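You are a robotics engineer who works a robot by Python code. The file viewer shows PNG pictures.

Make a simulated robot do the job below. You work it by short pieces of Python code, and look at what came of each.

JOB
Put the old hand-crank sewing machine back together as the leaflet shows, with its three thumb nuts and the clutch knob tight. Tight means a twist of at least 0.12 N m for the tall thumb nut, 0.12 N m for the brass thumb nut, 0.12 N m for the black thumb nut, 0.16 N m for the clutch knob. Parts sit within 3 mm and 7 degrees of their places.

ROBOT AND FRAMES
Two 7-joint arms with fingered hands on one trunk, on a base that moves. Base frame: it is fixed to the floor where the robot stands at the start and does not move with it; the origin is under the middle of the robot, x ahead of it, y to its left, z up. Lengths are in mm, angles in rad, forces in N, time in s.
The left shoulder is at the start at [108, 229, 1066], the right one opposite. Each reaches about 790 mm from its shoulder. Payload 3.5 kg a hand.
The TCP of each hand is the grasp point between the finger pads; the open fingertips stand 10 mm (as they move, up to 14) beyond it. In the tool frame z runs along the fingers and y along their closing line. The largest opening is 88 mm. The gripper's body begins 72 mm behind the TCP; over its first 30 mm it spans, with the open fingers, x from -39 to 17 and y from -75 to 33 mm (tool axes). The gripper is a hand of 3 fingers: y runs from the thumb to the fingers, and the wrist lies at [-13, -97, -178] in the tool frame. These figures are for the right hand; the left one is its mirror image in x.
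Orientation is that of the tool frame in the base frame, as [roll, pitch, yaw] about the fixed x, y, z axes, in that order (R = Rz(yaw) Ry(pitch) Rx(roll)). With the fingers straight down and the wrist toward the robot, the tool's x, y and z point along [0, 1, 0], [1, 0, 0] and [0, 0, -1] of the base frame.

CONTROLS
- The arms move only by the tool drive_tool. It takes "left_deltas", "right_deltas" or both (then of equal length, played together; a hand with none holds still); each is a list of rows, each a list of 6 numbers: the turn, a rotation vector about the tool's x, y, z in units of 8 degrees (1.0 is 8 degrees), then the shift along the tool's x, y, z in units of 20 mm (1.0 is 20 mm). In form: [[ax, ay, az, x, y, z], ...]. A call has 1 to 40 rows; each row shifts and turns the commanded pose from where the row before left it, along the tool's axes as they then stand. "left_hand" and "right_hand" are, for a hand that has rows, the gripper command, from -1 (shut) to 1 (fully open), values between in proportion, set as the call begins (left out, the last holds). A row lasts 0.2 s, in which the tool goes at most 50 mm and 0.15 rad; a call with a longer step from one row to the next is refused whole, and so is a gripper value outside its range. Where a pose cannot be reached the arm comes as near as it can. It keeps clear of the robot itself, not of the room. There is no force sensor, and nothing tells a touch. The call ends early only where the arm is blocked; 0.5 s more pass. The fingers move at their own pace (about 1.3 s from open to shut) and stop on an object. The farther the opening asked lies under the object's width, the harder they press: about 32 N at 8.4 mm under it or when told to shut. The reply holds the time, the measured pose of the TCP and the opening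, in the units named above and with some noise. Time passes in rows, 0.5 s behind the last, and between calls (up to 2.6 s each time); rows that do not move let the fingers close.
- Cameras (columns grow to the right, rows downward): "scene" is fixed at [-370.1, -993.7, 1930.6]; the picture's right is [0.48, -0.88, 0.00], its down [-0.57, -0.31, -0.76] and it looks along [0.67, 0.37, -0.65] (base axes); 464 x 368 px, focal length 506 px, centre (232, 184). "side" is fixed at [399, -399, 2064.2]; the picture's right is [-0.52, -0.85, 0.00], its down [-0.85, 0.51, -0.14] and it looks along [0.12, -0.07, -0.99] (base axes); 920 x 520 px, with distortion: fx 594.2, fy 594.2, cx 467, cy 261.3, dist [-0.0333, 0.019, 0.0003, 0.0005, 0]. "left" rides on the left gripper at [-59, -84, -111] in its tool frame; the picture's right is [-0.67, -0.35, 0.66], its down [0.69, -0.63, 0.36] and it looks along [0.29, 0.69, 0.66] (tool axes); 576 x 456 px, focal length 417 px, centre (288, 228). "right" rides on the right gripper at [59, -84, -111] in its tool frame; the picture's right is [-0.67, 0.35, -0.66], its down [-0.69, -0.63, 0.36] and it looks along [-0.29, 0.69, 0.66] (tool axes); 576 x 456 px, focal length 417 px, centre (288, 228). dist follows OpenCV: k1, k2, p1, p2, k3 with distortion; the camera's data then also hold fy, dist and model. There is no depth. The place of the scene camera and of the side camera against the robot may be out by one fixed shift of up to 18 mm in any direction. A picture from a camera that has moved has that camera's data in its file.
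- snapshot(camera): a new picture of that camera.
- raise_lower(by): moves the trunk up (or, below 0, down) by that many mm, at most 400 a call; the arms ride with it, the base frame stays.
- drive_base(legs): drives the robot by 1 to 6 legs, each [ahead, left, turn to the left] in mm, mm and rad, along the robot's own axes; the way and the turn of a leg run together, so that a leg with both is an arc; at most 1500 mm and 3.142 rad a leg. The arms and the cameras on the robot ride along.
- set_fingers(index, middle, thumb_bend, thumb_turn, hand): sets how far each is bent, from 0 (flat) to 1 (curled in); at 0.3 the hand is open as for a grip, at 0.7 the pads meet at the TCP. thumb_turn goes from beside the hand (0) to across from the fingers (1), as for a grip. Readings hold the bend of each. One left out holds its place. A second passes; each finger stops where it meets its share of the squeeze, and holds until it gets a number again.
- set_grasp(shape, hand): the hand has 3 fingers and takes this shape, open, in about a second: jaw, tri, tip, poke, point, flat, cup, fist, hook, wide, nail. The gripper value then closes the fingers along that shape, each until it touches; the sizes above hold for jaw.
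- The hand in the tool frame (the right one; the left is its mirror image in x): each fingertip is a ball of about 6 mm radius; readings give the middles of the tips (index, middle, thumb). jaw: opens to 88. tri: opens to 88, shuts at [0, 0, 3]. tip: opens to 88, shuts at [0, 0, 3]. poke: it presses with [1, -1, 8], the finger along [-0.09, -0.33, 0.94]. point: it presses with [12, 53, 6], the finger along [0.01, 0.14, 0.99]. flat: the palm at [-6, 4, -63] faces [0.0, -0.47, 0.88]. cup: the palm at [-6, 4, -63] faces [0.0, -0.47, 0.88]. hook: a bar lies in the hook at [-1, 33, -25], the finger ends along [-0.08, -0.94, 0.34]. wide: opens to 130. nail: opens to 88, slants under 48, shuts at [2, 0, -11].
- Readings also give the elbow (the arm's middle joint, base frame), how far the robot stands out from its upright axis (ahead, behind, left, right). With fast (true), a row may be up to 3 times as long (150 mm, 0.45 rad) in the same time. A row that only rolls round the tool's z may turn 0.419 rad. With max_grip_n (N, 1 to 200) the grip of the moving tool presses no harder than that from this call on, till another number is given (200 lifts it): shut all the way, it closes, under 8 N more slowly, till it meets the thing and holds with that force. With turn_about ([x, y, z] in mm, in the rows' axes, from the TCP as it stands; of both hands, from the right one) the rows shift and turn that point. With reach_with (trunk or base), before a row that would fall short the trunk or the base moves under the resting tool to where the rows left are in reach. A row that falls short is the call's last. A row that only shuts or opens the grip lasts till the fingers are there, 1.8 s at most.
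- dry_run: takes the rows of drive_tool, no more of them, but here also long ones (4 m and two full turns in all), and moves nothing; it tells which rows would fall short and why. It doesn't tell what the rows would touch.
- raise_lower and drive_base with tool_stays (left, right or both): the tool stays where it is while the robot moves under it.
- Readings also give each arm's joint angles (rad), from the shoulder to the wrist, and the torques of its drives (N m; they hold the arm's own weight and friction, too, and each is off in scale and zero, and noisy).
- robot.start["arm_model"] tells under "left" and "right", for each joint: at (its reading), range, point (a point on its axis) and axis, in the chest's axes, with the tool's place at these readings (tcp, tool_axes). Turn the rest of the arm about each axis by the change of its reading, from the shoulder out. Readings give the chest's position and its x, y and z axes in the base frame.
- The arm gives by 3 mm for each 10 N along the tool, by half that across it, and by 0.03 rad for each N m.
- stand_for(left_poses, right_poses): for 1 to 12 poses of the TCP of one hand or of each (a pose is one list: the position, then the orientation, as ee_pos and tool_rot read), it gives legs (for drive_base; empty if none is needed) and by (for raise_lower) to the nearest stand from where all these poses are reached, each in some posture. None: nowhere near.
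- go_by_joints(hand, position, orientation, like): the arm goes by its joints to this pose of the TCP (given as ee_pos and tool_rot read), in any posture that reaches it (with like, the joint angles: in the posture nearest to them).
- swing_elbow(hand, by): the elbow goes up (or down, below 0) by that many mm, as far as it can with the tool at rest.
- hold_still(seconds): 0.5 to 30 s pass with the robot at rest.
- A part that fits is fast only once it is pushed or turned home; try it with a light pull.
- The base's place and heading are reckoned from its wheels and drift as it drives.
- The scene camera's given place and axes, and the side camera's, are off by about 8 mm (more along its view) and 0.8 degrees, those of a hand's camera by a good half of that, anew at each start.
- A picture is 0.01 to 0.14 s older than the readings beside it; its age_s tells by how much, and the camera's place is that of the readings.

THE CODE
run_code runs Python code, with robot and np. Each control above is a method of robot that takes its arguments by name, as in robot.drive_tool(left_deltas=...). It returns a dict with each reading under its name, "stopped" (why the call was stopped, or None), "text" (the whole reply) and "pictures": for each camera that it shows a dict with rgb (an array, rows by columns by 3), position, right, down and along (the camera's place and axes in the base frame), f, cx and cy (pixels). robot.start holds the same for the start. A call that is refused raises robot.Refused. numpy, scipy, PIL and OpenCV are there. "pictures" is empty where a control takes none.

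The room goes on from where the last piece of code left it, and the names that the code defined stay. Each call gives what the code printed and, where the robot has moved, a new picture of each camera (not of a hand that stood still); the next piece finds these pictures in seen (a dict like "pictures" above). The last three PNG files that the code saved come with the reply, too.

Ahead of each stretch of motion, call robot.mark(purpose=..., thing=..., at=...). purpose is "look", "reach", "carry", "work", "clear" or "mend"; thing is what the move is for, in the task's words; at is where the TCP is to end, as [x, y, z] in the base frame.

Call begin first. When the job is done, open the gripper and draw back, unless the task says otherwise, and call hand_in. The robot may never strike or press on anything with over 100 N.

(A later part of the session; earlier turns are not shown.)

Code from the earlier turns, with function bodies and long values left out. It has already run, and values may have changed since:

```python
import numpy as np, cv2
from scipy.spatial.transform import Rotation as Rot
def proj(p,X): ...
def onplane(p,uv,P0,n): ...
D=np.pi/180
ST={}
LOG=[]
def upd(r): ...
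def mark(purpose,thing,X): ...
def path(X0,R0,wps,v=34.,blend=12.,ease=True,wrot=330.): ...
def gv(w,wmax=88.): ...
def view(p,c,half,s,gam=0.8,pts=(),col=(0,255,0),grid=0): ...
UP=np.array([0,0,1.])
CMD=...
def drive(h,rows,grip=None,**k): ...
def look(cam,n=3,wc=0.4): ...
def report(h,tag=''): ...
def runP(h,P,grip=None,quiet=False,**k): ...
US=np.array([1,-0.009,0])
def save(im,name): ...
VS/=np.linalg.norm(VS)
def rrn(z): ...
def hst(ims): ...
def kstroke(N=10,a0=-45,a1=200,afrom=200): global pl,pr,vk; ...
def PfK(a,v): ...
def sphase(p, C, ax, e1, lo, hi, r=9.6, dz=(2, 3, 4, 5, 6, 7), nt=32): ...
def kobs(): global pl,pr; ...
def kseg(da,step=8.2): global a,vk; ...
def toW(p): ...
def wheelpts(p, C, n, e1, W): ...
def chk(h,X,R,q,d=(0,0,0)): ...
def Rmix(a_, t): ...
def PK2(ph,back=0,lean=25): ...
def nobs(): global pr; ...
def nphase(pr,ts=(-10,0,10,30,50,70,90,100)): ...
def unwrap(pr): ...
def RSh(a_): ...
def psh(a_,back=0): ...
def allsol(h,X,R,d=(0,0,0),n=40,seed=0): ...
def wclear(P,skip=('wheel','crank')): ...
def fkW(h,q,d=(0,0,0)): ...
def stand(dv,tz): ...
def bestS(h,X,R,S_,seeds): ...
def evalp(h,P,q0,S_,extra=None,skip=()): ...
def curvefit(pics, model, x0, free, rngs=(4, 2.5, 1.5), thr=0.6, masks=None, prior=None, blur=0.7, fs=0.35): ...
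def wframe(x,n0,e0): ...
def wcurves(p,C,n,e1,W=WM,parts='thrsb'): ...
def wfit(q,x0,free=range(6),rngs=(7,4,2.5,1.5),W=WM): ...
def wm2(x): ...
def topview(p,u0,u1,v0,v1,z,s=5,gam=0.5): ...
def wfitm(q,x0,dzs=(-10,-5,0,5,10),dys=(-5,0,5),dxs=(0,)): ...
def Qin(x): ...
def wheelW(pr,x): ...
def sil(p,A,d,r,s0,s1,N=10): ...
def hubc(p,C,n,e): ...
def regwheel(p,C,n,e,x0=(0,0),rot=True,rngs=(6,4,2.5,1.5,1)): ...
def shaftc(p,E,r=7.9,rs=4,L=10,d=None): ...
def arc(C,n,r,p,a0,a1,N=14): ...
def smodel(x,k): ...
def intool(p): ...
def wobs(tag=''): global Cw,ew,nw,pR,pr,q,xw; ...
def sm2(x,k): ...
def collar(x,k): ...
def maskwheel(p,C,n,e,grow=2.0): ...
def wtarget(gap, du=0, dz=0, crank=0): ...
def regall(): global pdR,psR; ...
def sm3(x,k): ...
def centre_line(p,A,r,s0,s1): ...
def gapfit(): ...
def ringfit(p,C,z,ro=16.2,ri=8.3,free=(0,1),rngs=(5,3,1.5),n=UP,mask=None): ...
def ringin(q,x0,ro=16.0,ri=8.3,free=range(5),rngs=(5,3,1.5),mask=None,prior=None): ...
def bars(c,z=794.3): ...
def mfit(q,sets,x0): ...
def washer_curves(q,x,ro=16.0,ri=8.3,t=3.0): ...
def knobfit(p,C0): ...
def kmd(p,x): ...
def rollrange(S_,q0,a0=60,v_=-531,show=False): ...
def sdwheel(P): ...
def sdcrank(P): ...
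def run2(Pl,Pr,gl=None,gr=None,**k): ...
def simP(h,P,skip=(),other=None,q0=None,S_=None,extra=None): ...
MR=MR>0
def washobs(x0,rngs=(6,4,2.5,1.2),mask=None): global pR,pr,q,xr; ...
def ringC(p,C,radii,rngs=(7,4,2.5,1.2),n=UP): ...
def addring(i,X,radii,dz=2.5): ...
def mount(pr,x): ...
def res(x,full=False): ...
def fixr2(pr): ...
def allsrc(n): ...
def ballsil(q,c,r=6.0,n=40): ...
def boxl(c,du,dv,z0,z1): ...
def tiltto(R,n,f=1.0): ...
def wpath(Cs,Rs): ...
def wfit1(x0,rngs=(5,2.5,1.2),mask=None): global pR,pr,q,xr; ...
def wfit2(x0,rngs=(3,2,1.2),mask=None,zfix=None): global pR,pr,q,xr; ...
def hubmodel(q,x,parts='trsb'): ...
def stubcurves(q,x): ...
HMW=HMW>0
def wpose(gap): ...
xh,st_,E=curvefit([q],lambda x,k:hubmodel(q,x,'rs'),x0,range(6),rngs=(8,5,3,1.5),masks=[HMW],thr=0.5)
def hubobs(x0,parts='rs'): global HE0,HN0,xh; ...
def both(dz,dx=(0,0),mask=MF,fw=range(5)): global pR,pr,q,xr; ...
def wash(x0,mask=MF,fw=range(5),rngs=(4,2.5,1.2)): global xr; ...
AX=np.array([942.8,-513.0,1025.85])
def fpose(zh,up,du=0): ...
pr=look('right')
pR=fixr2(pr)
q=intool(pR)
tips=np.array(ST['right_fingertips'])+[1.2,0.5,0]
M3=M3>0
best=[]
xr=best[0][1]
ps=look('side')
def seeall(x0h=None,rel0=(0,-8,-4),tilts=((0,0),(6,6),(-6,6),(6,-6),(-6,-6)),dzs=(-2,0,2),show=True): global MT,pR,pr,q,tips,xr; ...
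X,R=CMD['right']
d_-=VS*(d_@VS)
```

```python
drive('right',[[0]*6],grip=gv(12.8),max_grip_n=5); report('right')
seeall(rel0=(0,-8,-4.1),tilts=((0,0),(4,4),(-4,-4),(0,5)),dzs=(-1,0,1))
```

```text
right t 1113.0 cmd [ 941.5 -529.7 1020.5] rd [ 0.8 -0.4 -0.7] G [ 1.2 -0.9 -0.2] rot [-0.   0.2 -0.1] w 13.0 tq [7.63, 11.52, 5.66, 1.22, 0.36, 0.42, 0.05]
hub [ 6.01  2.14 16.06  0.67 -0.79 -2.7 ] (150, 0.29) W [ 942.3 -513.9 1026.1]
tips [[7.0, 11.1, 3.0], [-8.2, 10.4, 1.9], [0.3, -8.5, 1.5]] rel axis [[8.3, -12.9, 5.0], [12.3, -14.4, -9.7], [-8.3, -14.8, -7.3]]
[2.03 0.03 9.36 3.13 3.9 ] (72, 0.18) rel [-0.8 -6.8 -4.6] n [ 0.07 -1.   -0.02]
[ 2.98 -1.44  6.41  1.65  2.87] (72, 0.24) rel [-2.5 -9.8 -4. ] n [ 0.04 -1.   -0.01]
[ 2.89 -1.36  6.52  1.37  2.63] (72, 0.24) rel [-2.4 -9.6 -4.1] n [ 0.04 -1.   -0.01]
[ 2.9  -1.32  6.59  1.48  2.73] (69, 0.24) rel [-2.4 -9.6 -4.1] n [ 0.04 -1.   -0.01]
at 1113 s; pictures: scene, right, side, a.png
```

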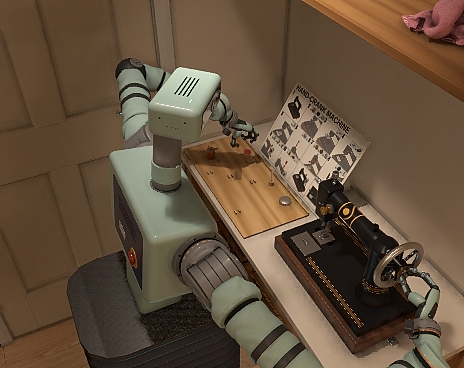

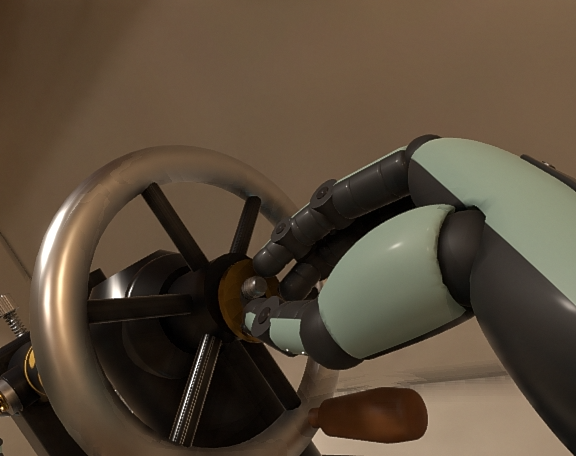

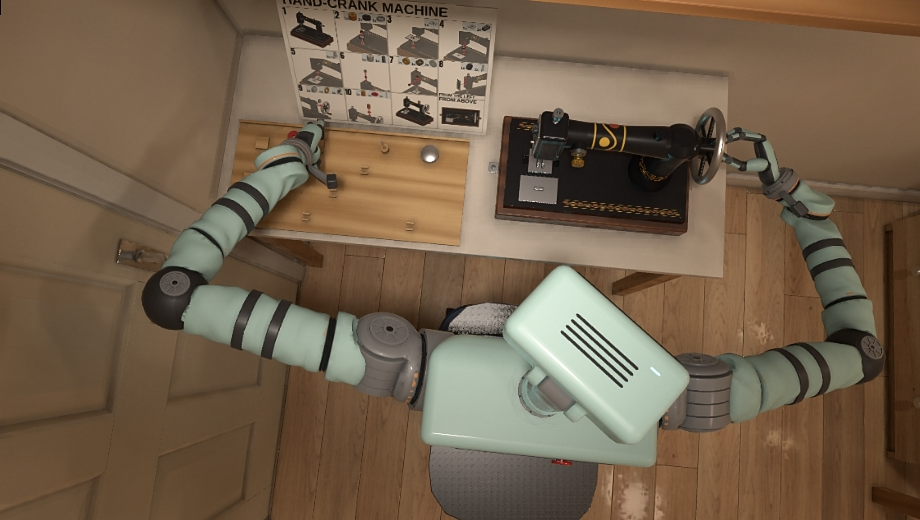

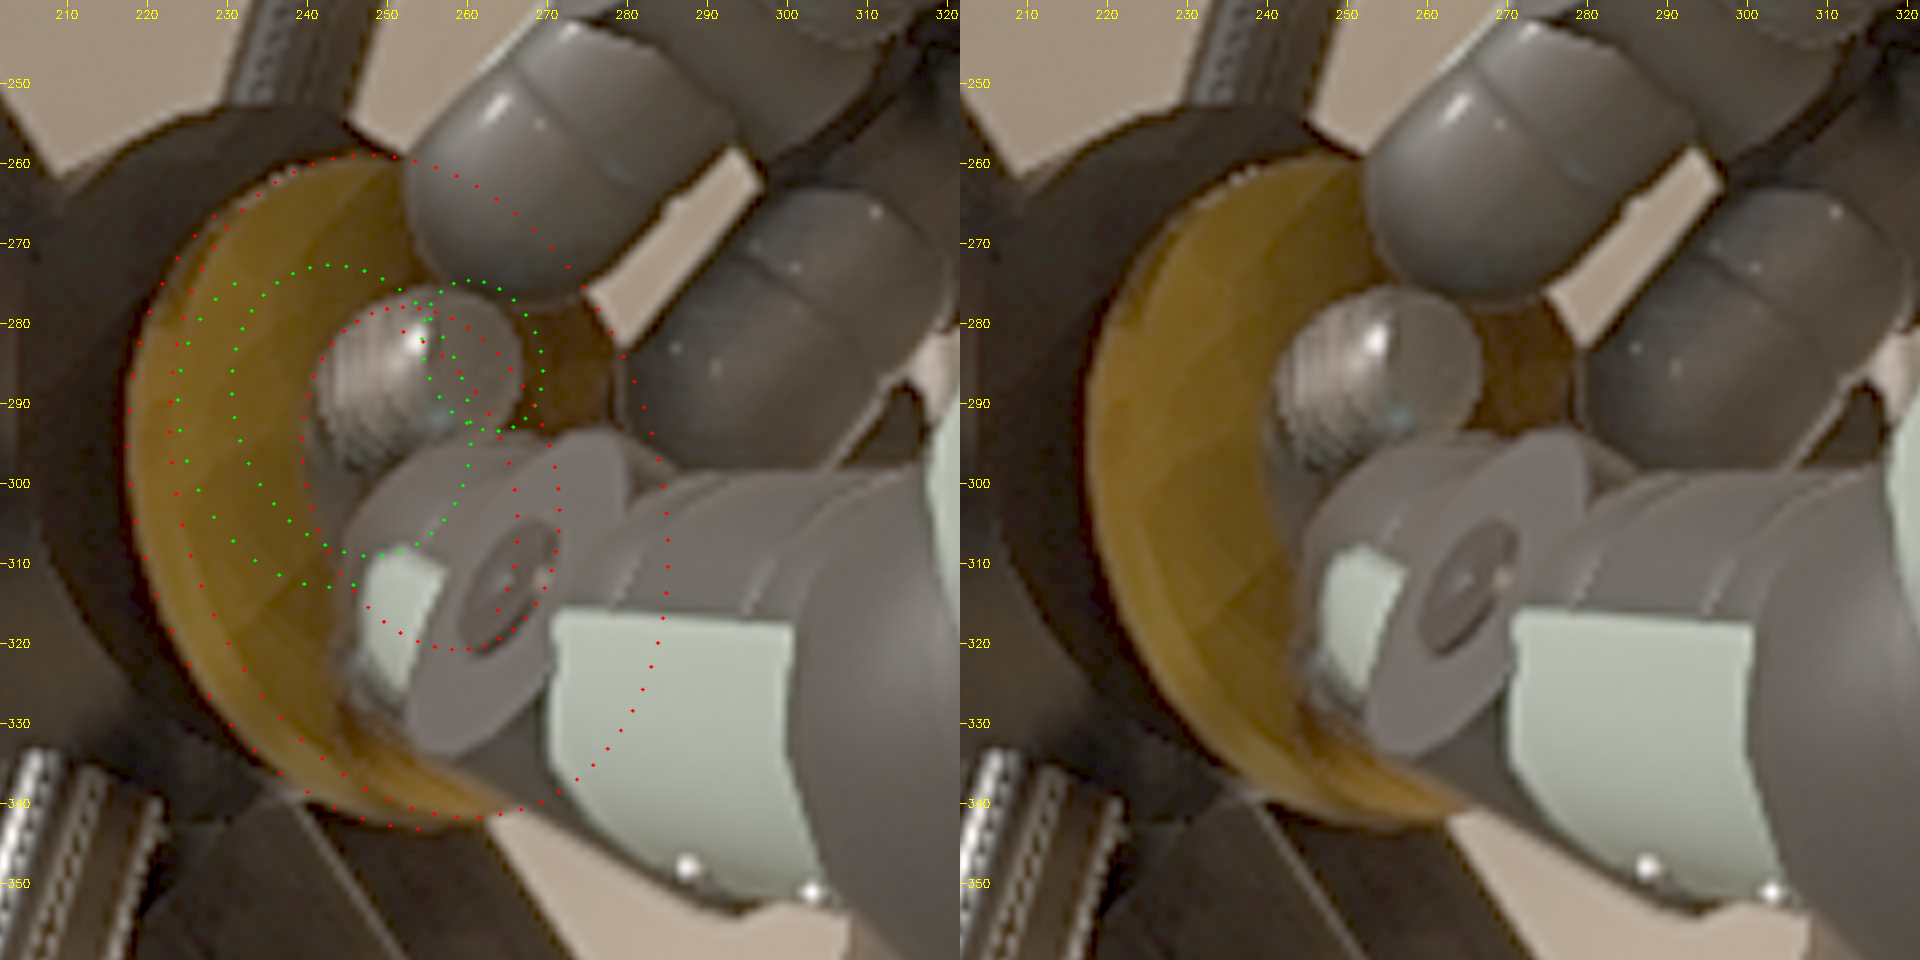

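```python
print(ST['right_bend'])
X,R=CMD['right']
mark('mend','brass washer',X+VS*15+UP*4)
runP('right',[(X,R),(X-VS*2,R),(X-VS*7,R),(X-VS*11,R)],grip=gv(40),quiet=True)
pr=look('right'); pR=fixr2(pr); q=intool(pR); hubobs(np.r_[pR['Rg'].T@(AX-UP*0.35-pR['Xg']),0.3,0,-2.7])
xr,st_,E=curvefit([q],lambda x,k:washer_curves(q,x),np.r_[xh[:3]+pR['Rg'].T@np.array([-0.5,-7.5,-3.9]),0,0],range(5),rngs=(5,3,2,1.2),masks=[MR],thr=0.3)
print(xr.round(2),st_,'rel',(pR['Rg']@(xr[:3]-xh[:3])-UP*0.35).round(1))
save(view(q,(245,300),(80,80),6,gam=0.5,pts=[np.concatenate(stubcurves(q,xh)),np.concatenate(washer_curves(q,xr))]),'a.png')
```

```text
[0.66, 0.66, 0.65, 1.0]
hub [ 5.81  2.78 26.92  0.54 -0.3  -2.9 ] (171, 0.44) W [ 943.  -514.3 1025.7]
[ 1.6   1.57 20.67  2.63  2.32] (119, 0.19) rel [ 0.1 -6.4 -4.6]
at 1115 s; pictures: scene, right, side, a.png
```

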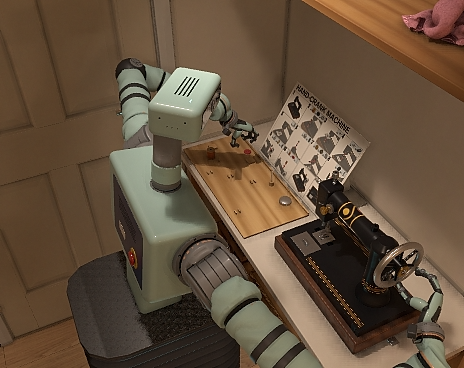

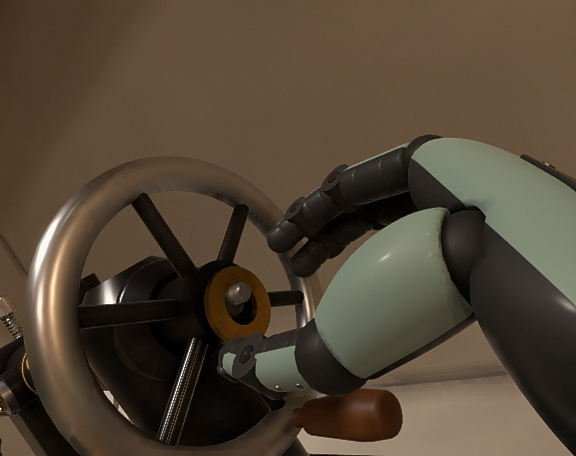

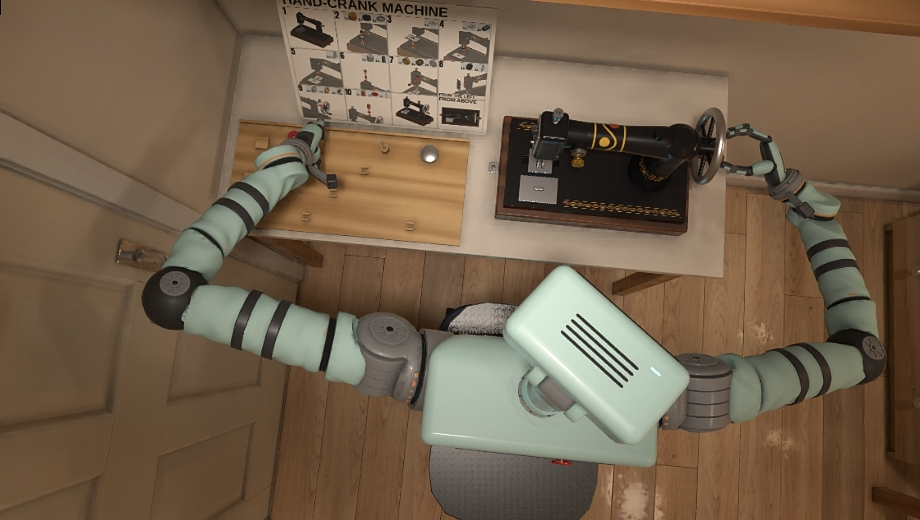

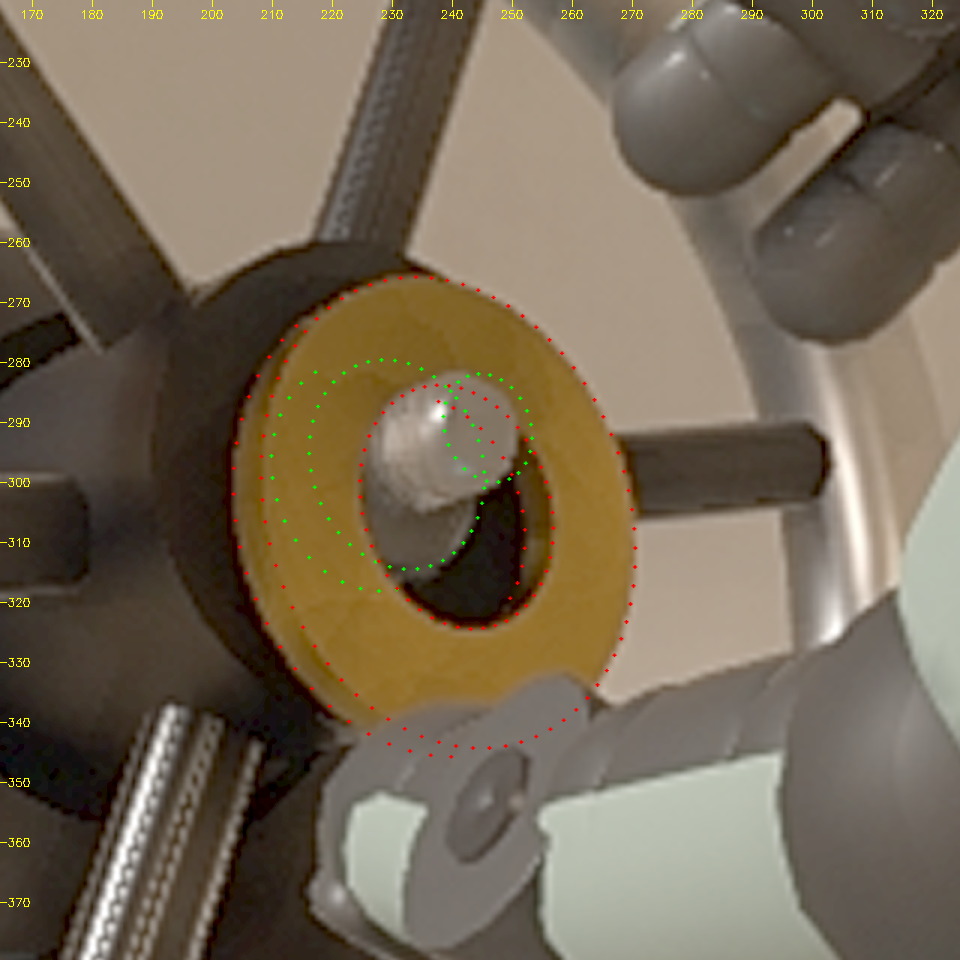

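```python
upd(robot.set_grasp(shape='nail',hand='right'))
X,R=CMD['right']; Cc=X+R@xr[:3]; Rn=RSh(72.3)
TT=np.array([2.0,-0.4,-8.6]); Xq=Cc-Rn@(TT+[0,0,3])
P=[(X,R)]*2+path(X,R,[(Xq,Rn)],v=8)
simP('right',P,skip=('shaft','board'))
runP('right',P,grip=gv(38),max_grip_n=3)
MN=np.zeros((456,576),np.uint8)
cv2.fillPoly(MN,[np.array([(292,236),(330,180),(576,130),(576,456),(225,456),(222,380),(243,335),(252,316),(272,308),(292,322),(296,345),(318,335),(318,262),(300,262)])],1); MN=MN>0
def nailobs(x0=None,rel0=(0,-7,-4.2),mask=None,rngs=(4,2.5,1.2)):
    global pr,pR,q,xr,RELW
    pr=look('right'); pR=fixr2(pr); q=intool(pR); hubobs(np.r_[pR['Rg'].T@(AX-UP*0.35-pR['Xg']),0.3,0,-2.7])
    x0=np.r_[xh[:3]+pR['Rg'].T@np.array(rel0),0,0] if x0 is None else x0
    xr,st_,E=curvefit([q],lambda x,k:washer_curves(q,x),x0,range(5),rngs=rngs,masks=[MN if mask is None else mask],thr=0.3)
    RELW=pR['Rg']@(xr[:3]-xh[:3])-UP*0.35
    print(ST['clock'],xr.round(2),st_,'rel',RELW.round(1),'n',(pR['Rg']@Rot.from_rotvec(np.array([xr[3],xr[4],0])*D).as_matrix()@np.array([0,0,-1.])).round(3),ST['right_fingertips'],ST['right_width'])
    return view(q,(280,290),(70,70),6.5,gam=0.5,pts=[np.concatenate(stubcurves(q,xh)),np.concatenate(washer_curves(q,xr))])
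HMW0=HMW.copy(); HMW=HMW|MN
ia=nailobs(); save(hst([ia,view(q,(220,300),(200,150),2.5,gam=0.6,pts=[np.concatenate(hubmodel(q,xh))])]),'a.png')
```

```text
right rows 8 err 0.1 dq 0.03 m 0.97 q [ 0.43  1.31 -0.6   1.54  0.05  1.    2.03] 
    clear [(-1.9, 'wheel', 0, 7), (7.0, 'pillar', 0, 7), (24.9, 'arm', 0, 7), (30.7, 'crank', 5, 7)] 
right t 1118.8 cmd [ 943.4 -514.4 1020.1] rd [0.5 1.5 0.2] G [1.2 1.4 1.6] rot [-0.3  0.1  0. ] w 38.5 tq [7.03, 11.94, 6.01, 1.29, 0.38, 0.44, 0.01]
     q [ 0.42  1.33 -0.58  1.57  0.06  0.99  2.02]
hub [ 4.87  0.95 -0.36  0.73 -0.62 -2.57] (129, 0.32) W [ 943.4 -513.9 1025.6]
1118.8 [ 0.55  0.22 -6.08  3.32  1.05] (119, 0.19) rel [ 0.6 -5.7 -4.7] n [ 0.05 -1.    0.  ] [[0.5, 25.0, -10.7], [-7.7, -2.7, -39.1], [0.3, -25.3, -11.9]] 38.5
at 1119 s; pictures: scene, right, side, a.png
```

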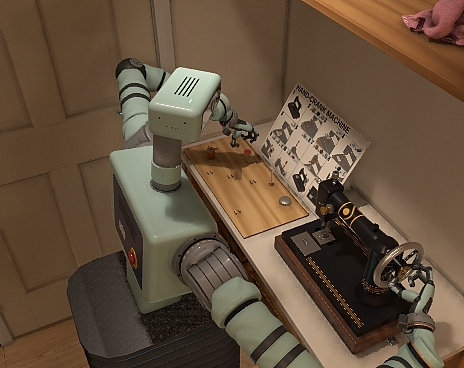

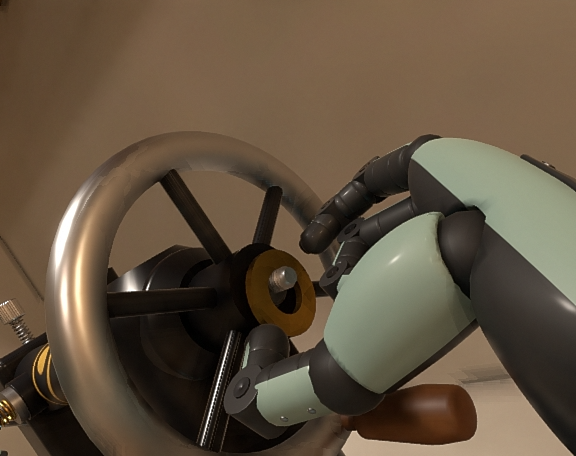

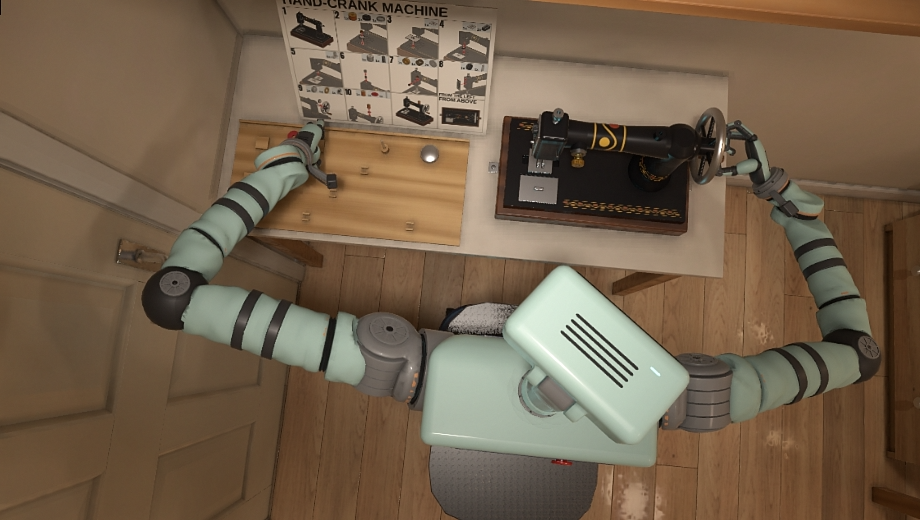

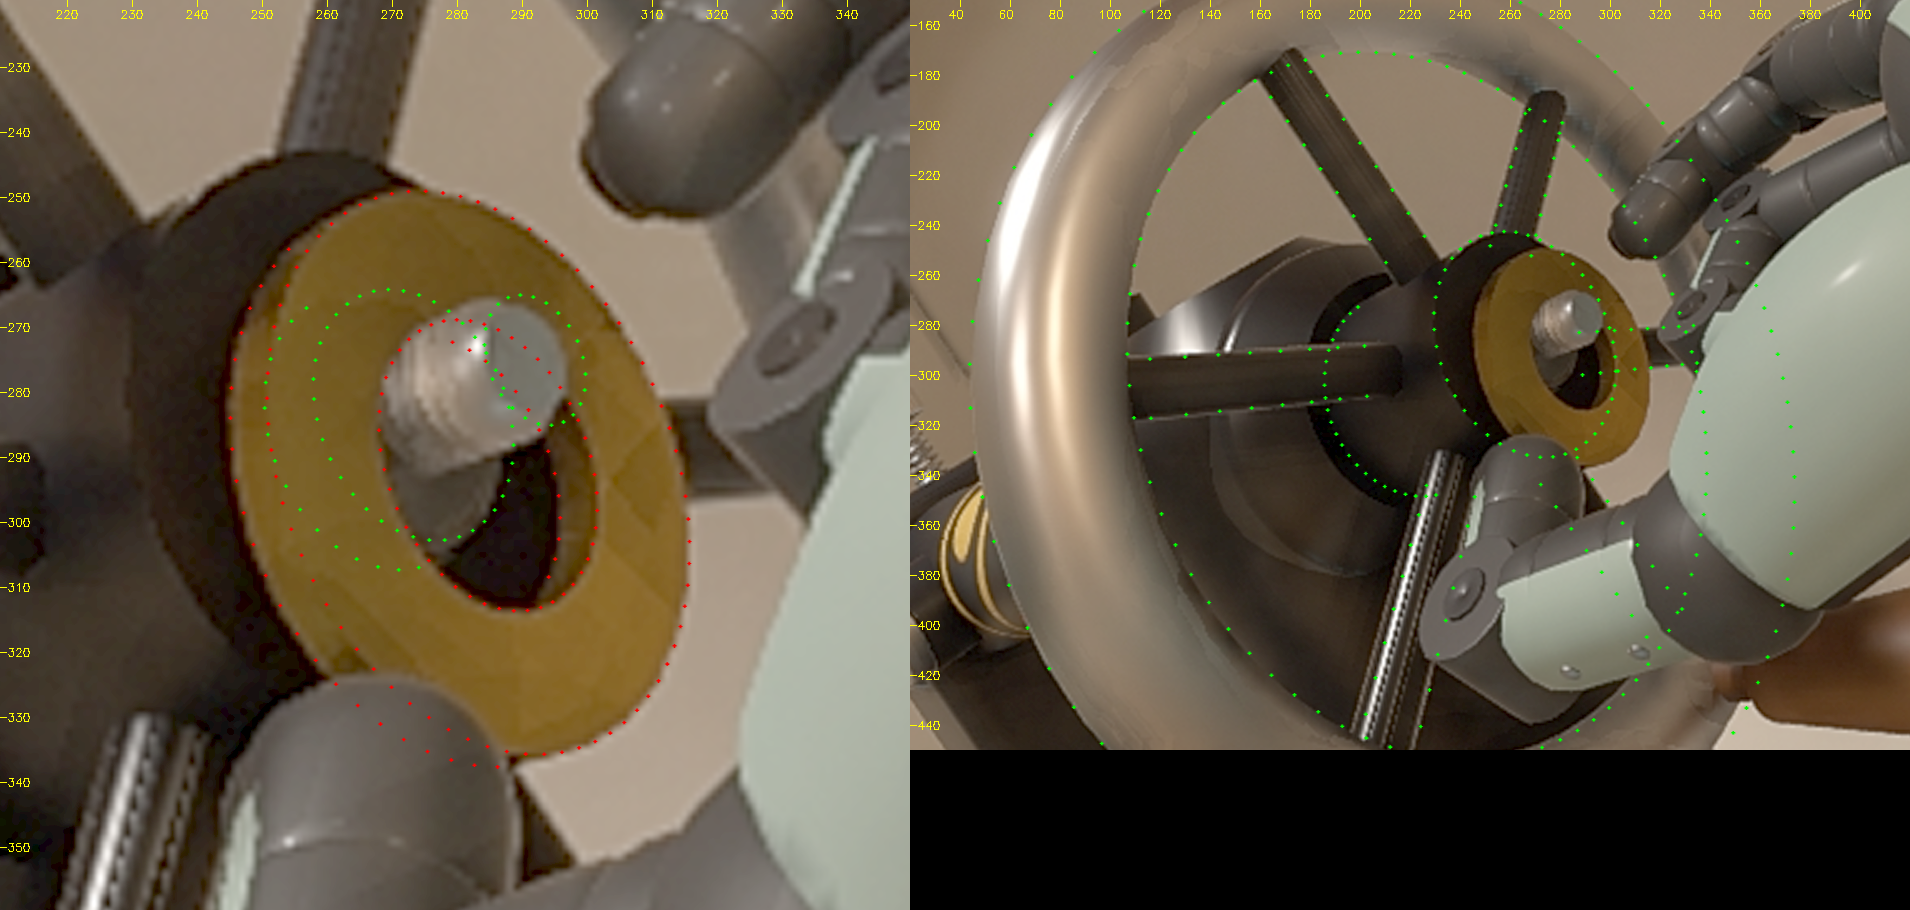

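```python
X,R=CMD['right']
runP('right',[(X+R@np.array([-0.8,0.4,1.2]),R),(X+R@np.array([-1.25,0.6,2.0]),R)],quiet=True)
ia=nailobs(xr-np.r_[-1.25,0.6,2.0,0,0]); ims=[ia]
if abs(xr[0]-1.8)<0.9 and -9.2<xr[2]<-7.2:
    drive('right',[[0]*6],grip=-1,max_grip_n=3)
    MN2=MN|np.roll(np.roll(MN,-14,0),8,1)|np.roll(np.roll(MN,10,0),-6,1)
    MN2=MN.copy().astype(np.uint8); cv2.circle(MN2,(274,331),24,1,-1); cv2.circle(MN2,(310,250),18,1,-1); MN2=MN2>0
    ims.append(nailobs(xr,mask=MN2))
save(hst(ims),'a.png')
```

```text
hub [ 7.1  -0.13 -2.11  0.73 -0.41 -2.56] (128, 0.39) W [ 942.7 -513.9 1026.1]
1119.5 [ 2.91 -0.94 -8.02  3.32  1.17] (120, 0.19) rel [ 0.5 -5.9 -4.6] n [ 0.05 -1.    0.  ] [[0.5, 25.0, -10.7], [-7.7, -2.7, -39.1], [0.3, -25.3, -11.9]] 38.5
at 1120 s; pictures: scene, side, a.png
```

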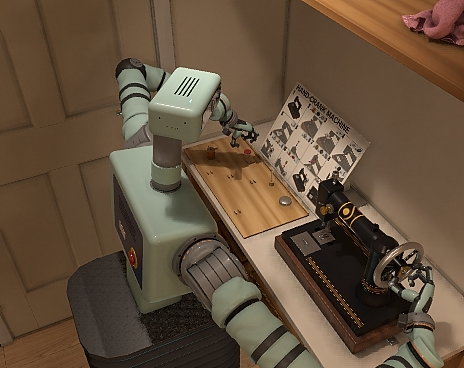

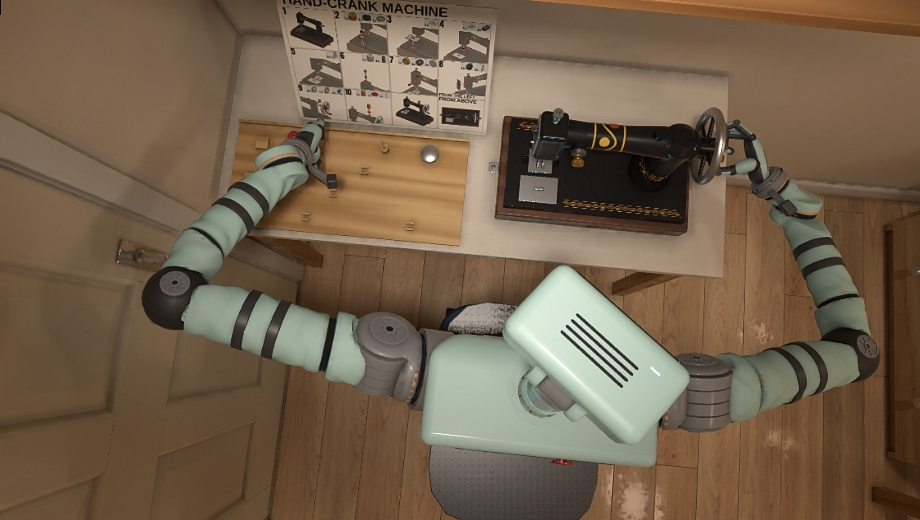

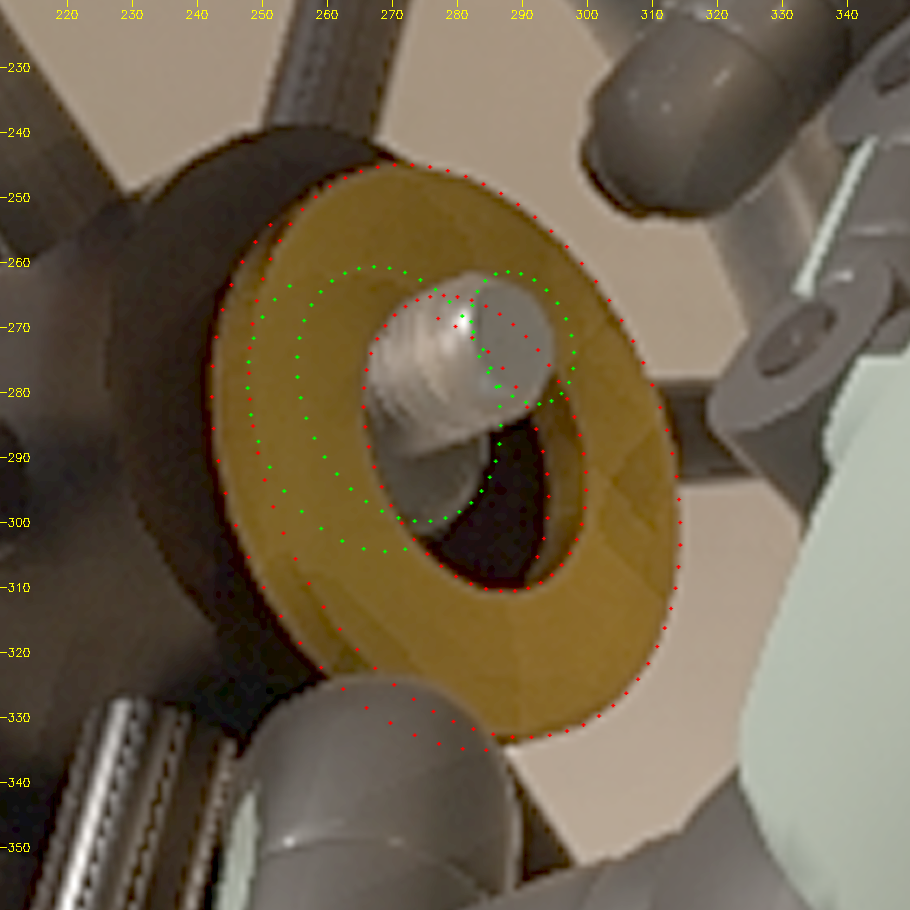

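```python
X,R=CMD['right']
runP('right',[(X+R@np.array([0.55,-0.2,0]),R)],quiet=True)
ia=nailobs(xr-np.r_[0.8,-0.2,0,0,0]); ims=[ia]
MN2=MN.copy().astype(np.uint8); cv2.circle(MN2,(274,331),24,1,-1); cv2.circle(MN2,(310,250),18,1,-1); MN2=MN2>0
if 1.0<xr[0]<2.8 and -9.2<xr[2]<-7.2:
    drive('right',[[0]*6],grip=-1,max_grip_n=3)
    ims.append(nailobs(xr,mask=MN2))
save(hst(ims),'a.png')
```

```text
hub [ 7.02  0.02 -2.08  0.67 -0.52 -2.62] (129, 0.33) W [ 942.6 -513.8 1026.3]
1119.8 [ 2.68 -0.7  -7.87  3.21  1.03] (119, 0.17) rel [ 0.6 -5.8 -4.7] n [ 0.05 -1.    0.  ] [[0.5, 25.0, -10.7], [-7.7, -2.7, -39.1], [0.3, -25.3, -11.9]] 38.5
hub [ 7.18 -0.06 -1.68  0.67 -0.62 -2.67] (130, 0.35) W [ 942.6 -513.6 1026.4]
1120.9 [ 2.87 -0.84 -6.73  3.89  9.08] (107, 0.18) rel [ 0.5 -5.1 -4.7] n [ 0.1  -0.99 -0.13] [[1.7, 16.3, -9.4], [-8.1, -3.3, -40.4], [0.4, -20.7, -11.5]] 26.1
at 1121 s; pictures: scene, right, side, a.png
```

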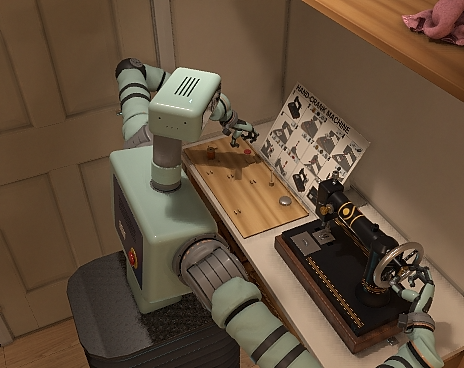

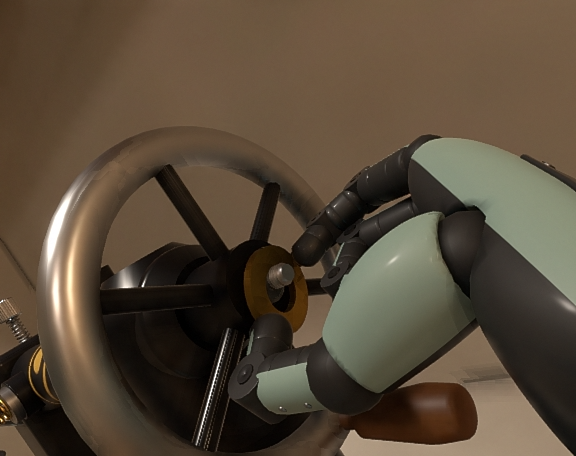

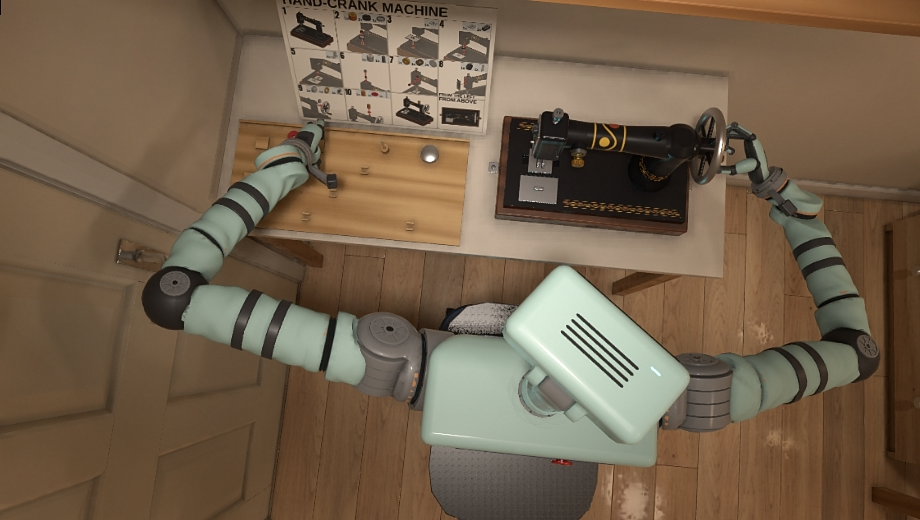

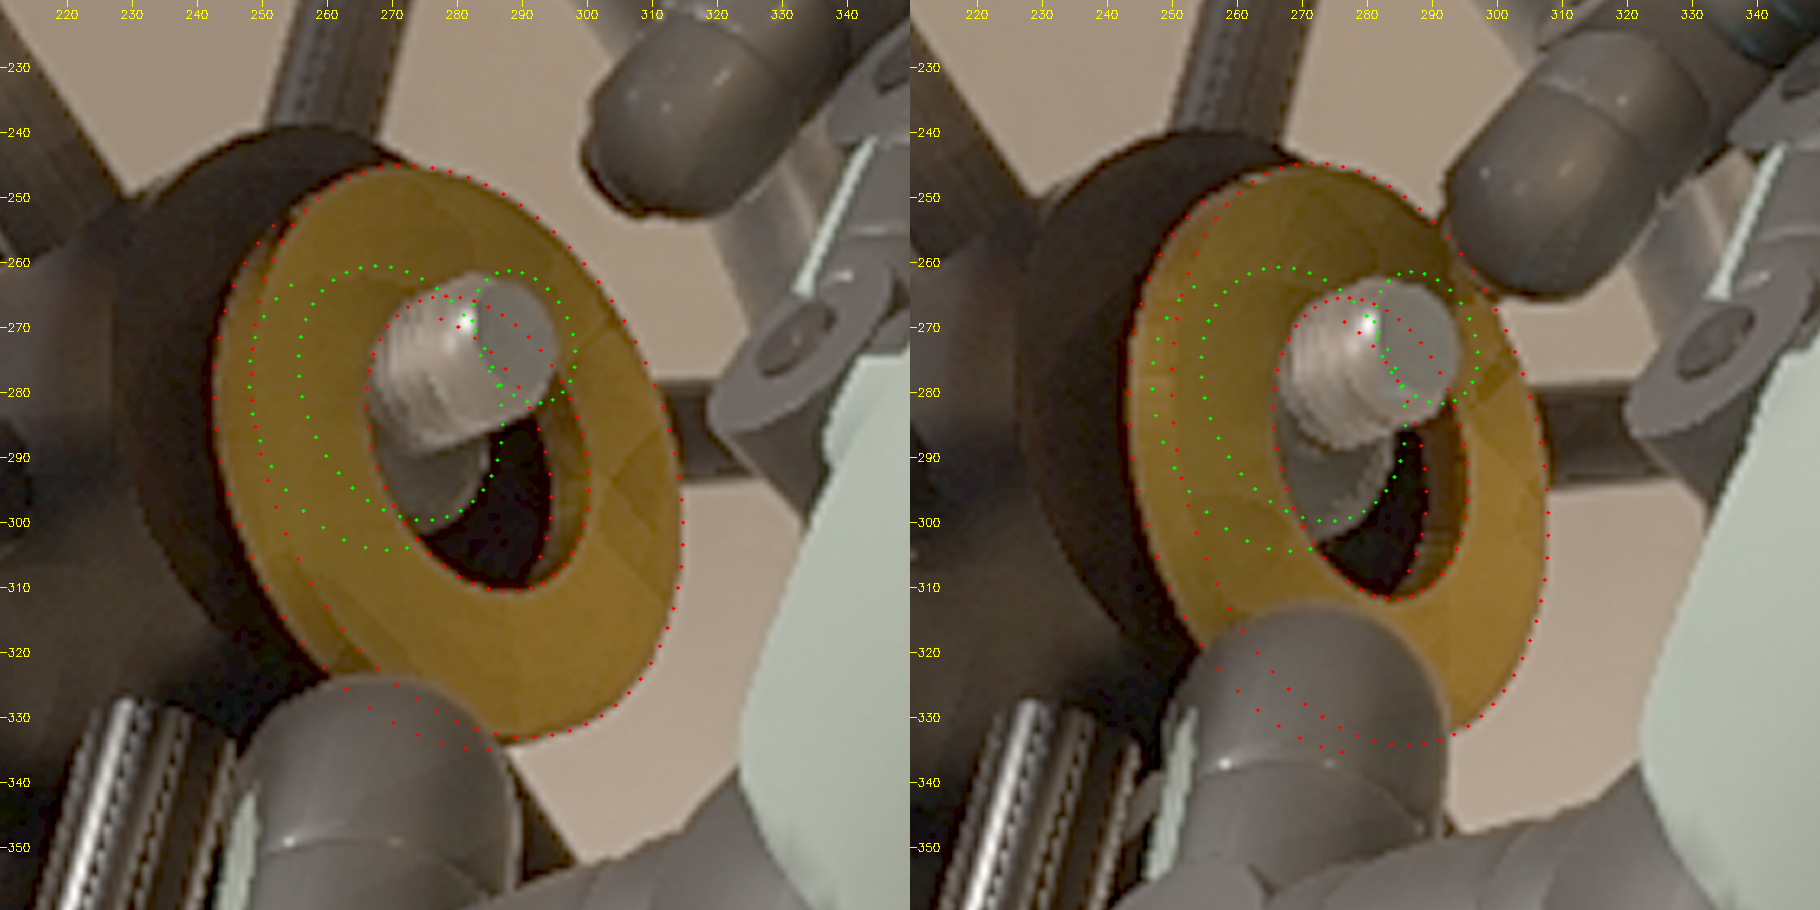

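```python
X,R=CMD['right']
mark('work','brass washer',X+VS*2+UP*4.5)
runP('right',[(X+UP*u_+VS*d_-US*0.25*u_/4.5,R) for u_,d_ in((1.5,-0.2),(3.1,-0.2),(4.3,0.0),(4.7,0.3))])
ia=nailobs(xr,mask=MN2,rngs=(6,4,2.5,1.2)); save(hst([ia,view(q,(280,290),(50,50),9,gam=0.5)]),'a.png')
```

```text
right t 1122.2 cmd [ 943.8 -512.1 1024.3] rd [ 0.6 -0.8 -1.8] G [ 1.7 -0.8  0.3] rot [-0.3  0.1 -0.1] w 18.7 tq [7.95, 10.88, 5.63, 1.13, 0.29, 0.41, 0.06]
     q [ 0.43  1.33 -0.58  1.57  0.07  0.98  2.03]
hub [ 2.11 -0.63  0.3  -0.27  0.69 -2.57] (122, 0.29) W [ 943.3 -512.3 1025.6]
1122.2 [-5.72 15.74 13.08  3.68  5.12] (83, 0.35) rel [18.1 12.6 -2.9] n [ 0.08 -0.99 -0.06] [[2.0, 13.4, -11.2], [-7.0, -2.8, -45.1], [1.2, -17.2, -11.6]] 18.7
at 1122 s; pictures: scene, right, side, a.png
```

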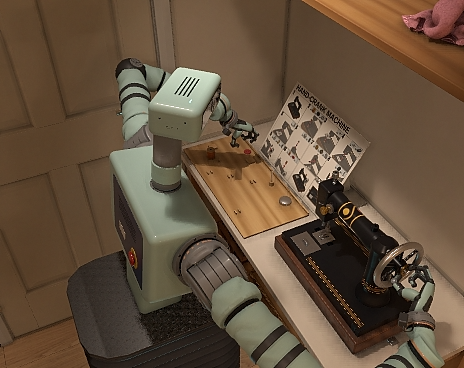

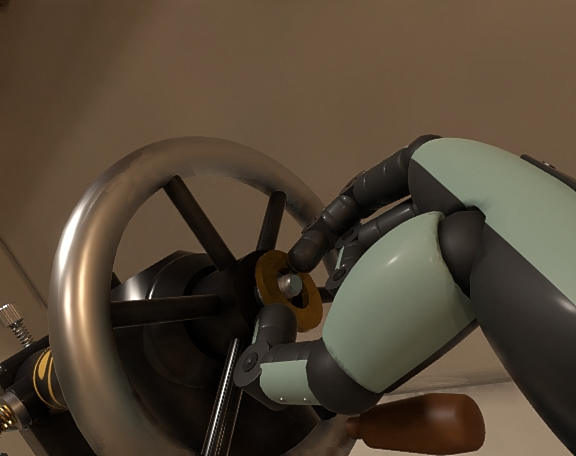

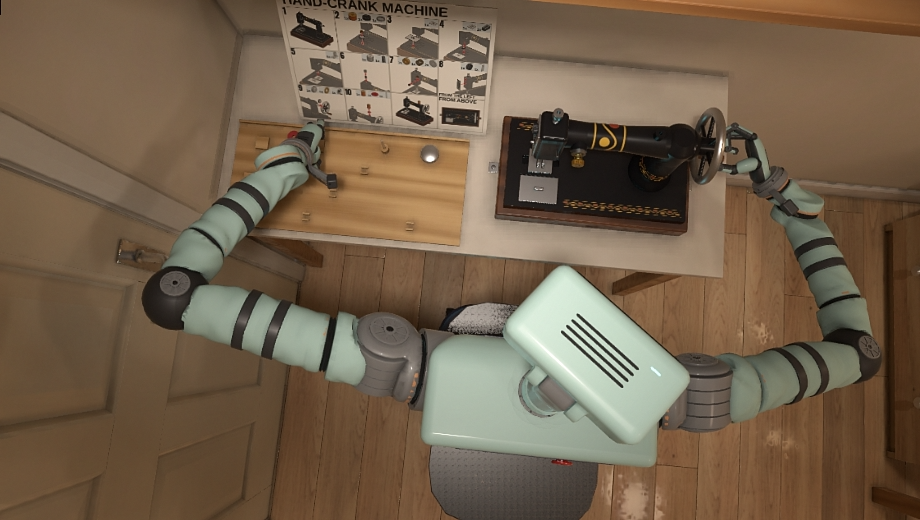

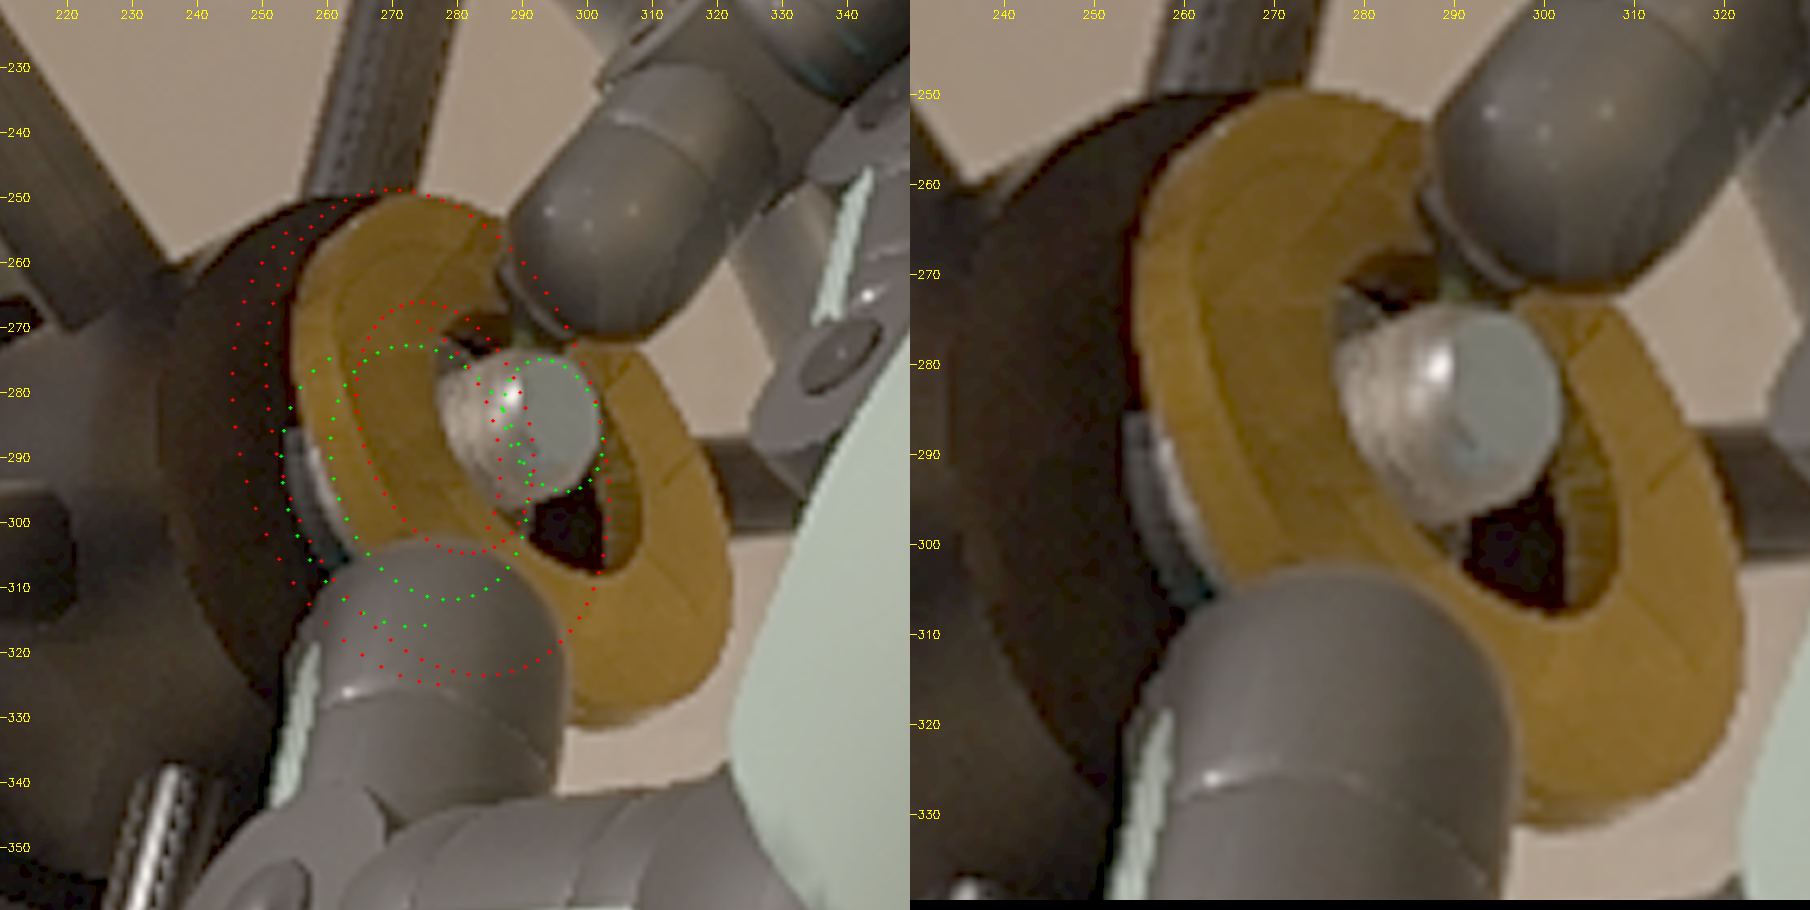

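```python
MN3=MN.copy().astype(np.uint8); cv2.circle(MN3,(277,323),23,1,-1); cv2.circle(MN3,(303,256),18,1,-1); cv2.circle(MN3,(291,285),14,1,-1); MN3=MN3>0
best=[]
for z_ in(-11,-8):
  for tx,ty in((20,0),(30,0),(20,10),(20,-10),(30,10),(30,-10)):
    x0=np.r_[onplane(q,(293,288),np.array([0,0,z_]),UP),tx,ty]
    x_,st_,E=curvefit([q],lambda x,k:washer_curves(q,x),x0,range(5),rngs=(6,4,2.5,1.2),masks=[MN3],thr=0.3)
    best.append((st_[0]/(0.2+st_[1]),x_,st_))
best.sort(key=lambda b:-b[0])
for sc_,x_,st_ in best[:5]: print(x_.round(2),st_,'rel',(pR['Rg']@(x_[:3]-xh[:3])).round(1),'n',(pR['Rg']@Rot.from_rotvec(np.array([x_[3],x_[4],0])*D).as_matrix()@np.array([0,0,-1.])).round(3))
xr=best[0][1]; tips=np.array(ST['right_fingertips'])+[1.2,0.5,0]
Rw=Rot.from_rotvec(np.array([xr[3],xr[4],0])*D).as_matrix(); print('tips in washer frame',((tips-xr[:3])@Rw).round(1).tolist())
save(view(q,(285,290),(55,55),9,gam=0.5,pts=[np.concatenate(stubcurves(q,xh)),np.concatenate(washer_curves(q,xr)),np.concatenate([ballsil(q,t) for t in tips[[0,2]]])]),'a.png')
```

```text
[-0.7   2.41 -7.89 16.89 -1.81] (82, 0.13) rel [ 3.7 -8.2 -1.7] n [ 0.26 -0.96  0.12]
[-0.68  2.36 -7.93 16.94 -1.79] (83, 0.14) rel [ 3.6 -8.3 -1.7] n [ 0.26 -0.96  0.12]
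[-0.66  2.35 -7.96 16.92 -1.81] (83, 0.15) rel [ 3.6 -8.3 -1.7] n [ 0.26 -0.96  0.12]
[-0.72  2.44 -7.85 16.85 -1.83] (81, 0.16) rel [ 3.7 -8.2 -1.7] n [ 0.26 -0.96  0.12]
[-0.66  2.33 -7.98 16.96 -1.84] (81, 0.17) rel [ 3.6 -8.3 -1.7] n [ 0.26 -0.96  0.12]
tips in washer frame [[3.7, 10.0, -6.6], [-6.2, -15.3, -34.1], [3.1, -19.4, 1.9]]
at 1122 s; pictures: a.png
```

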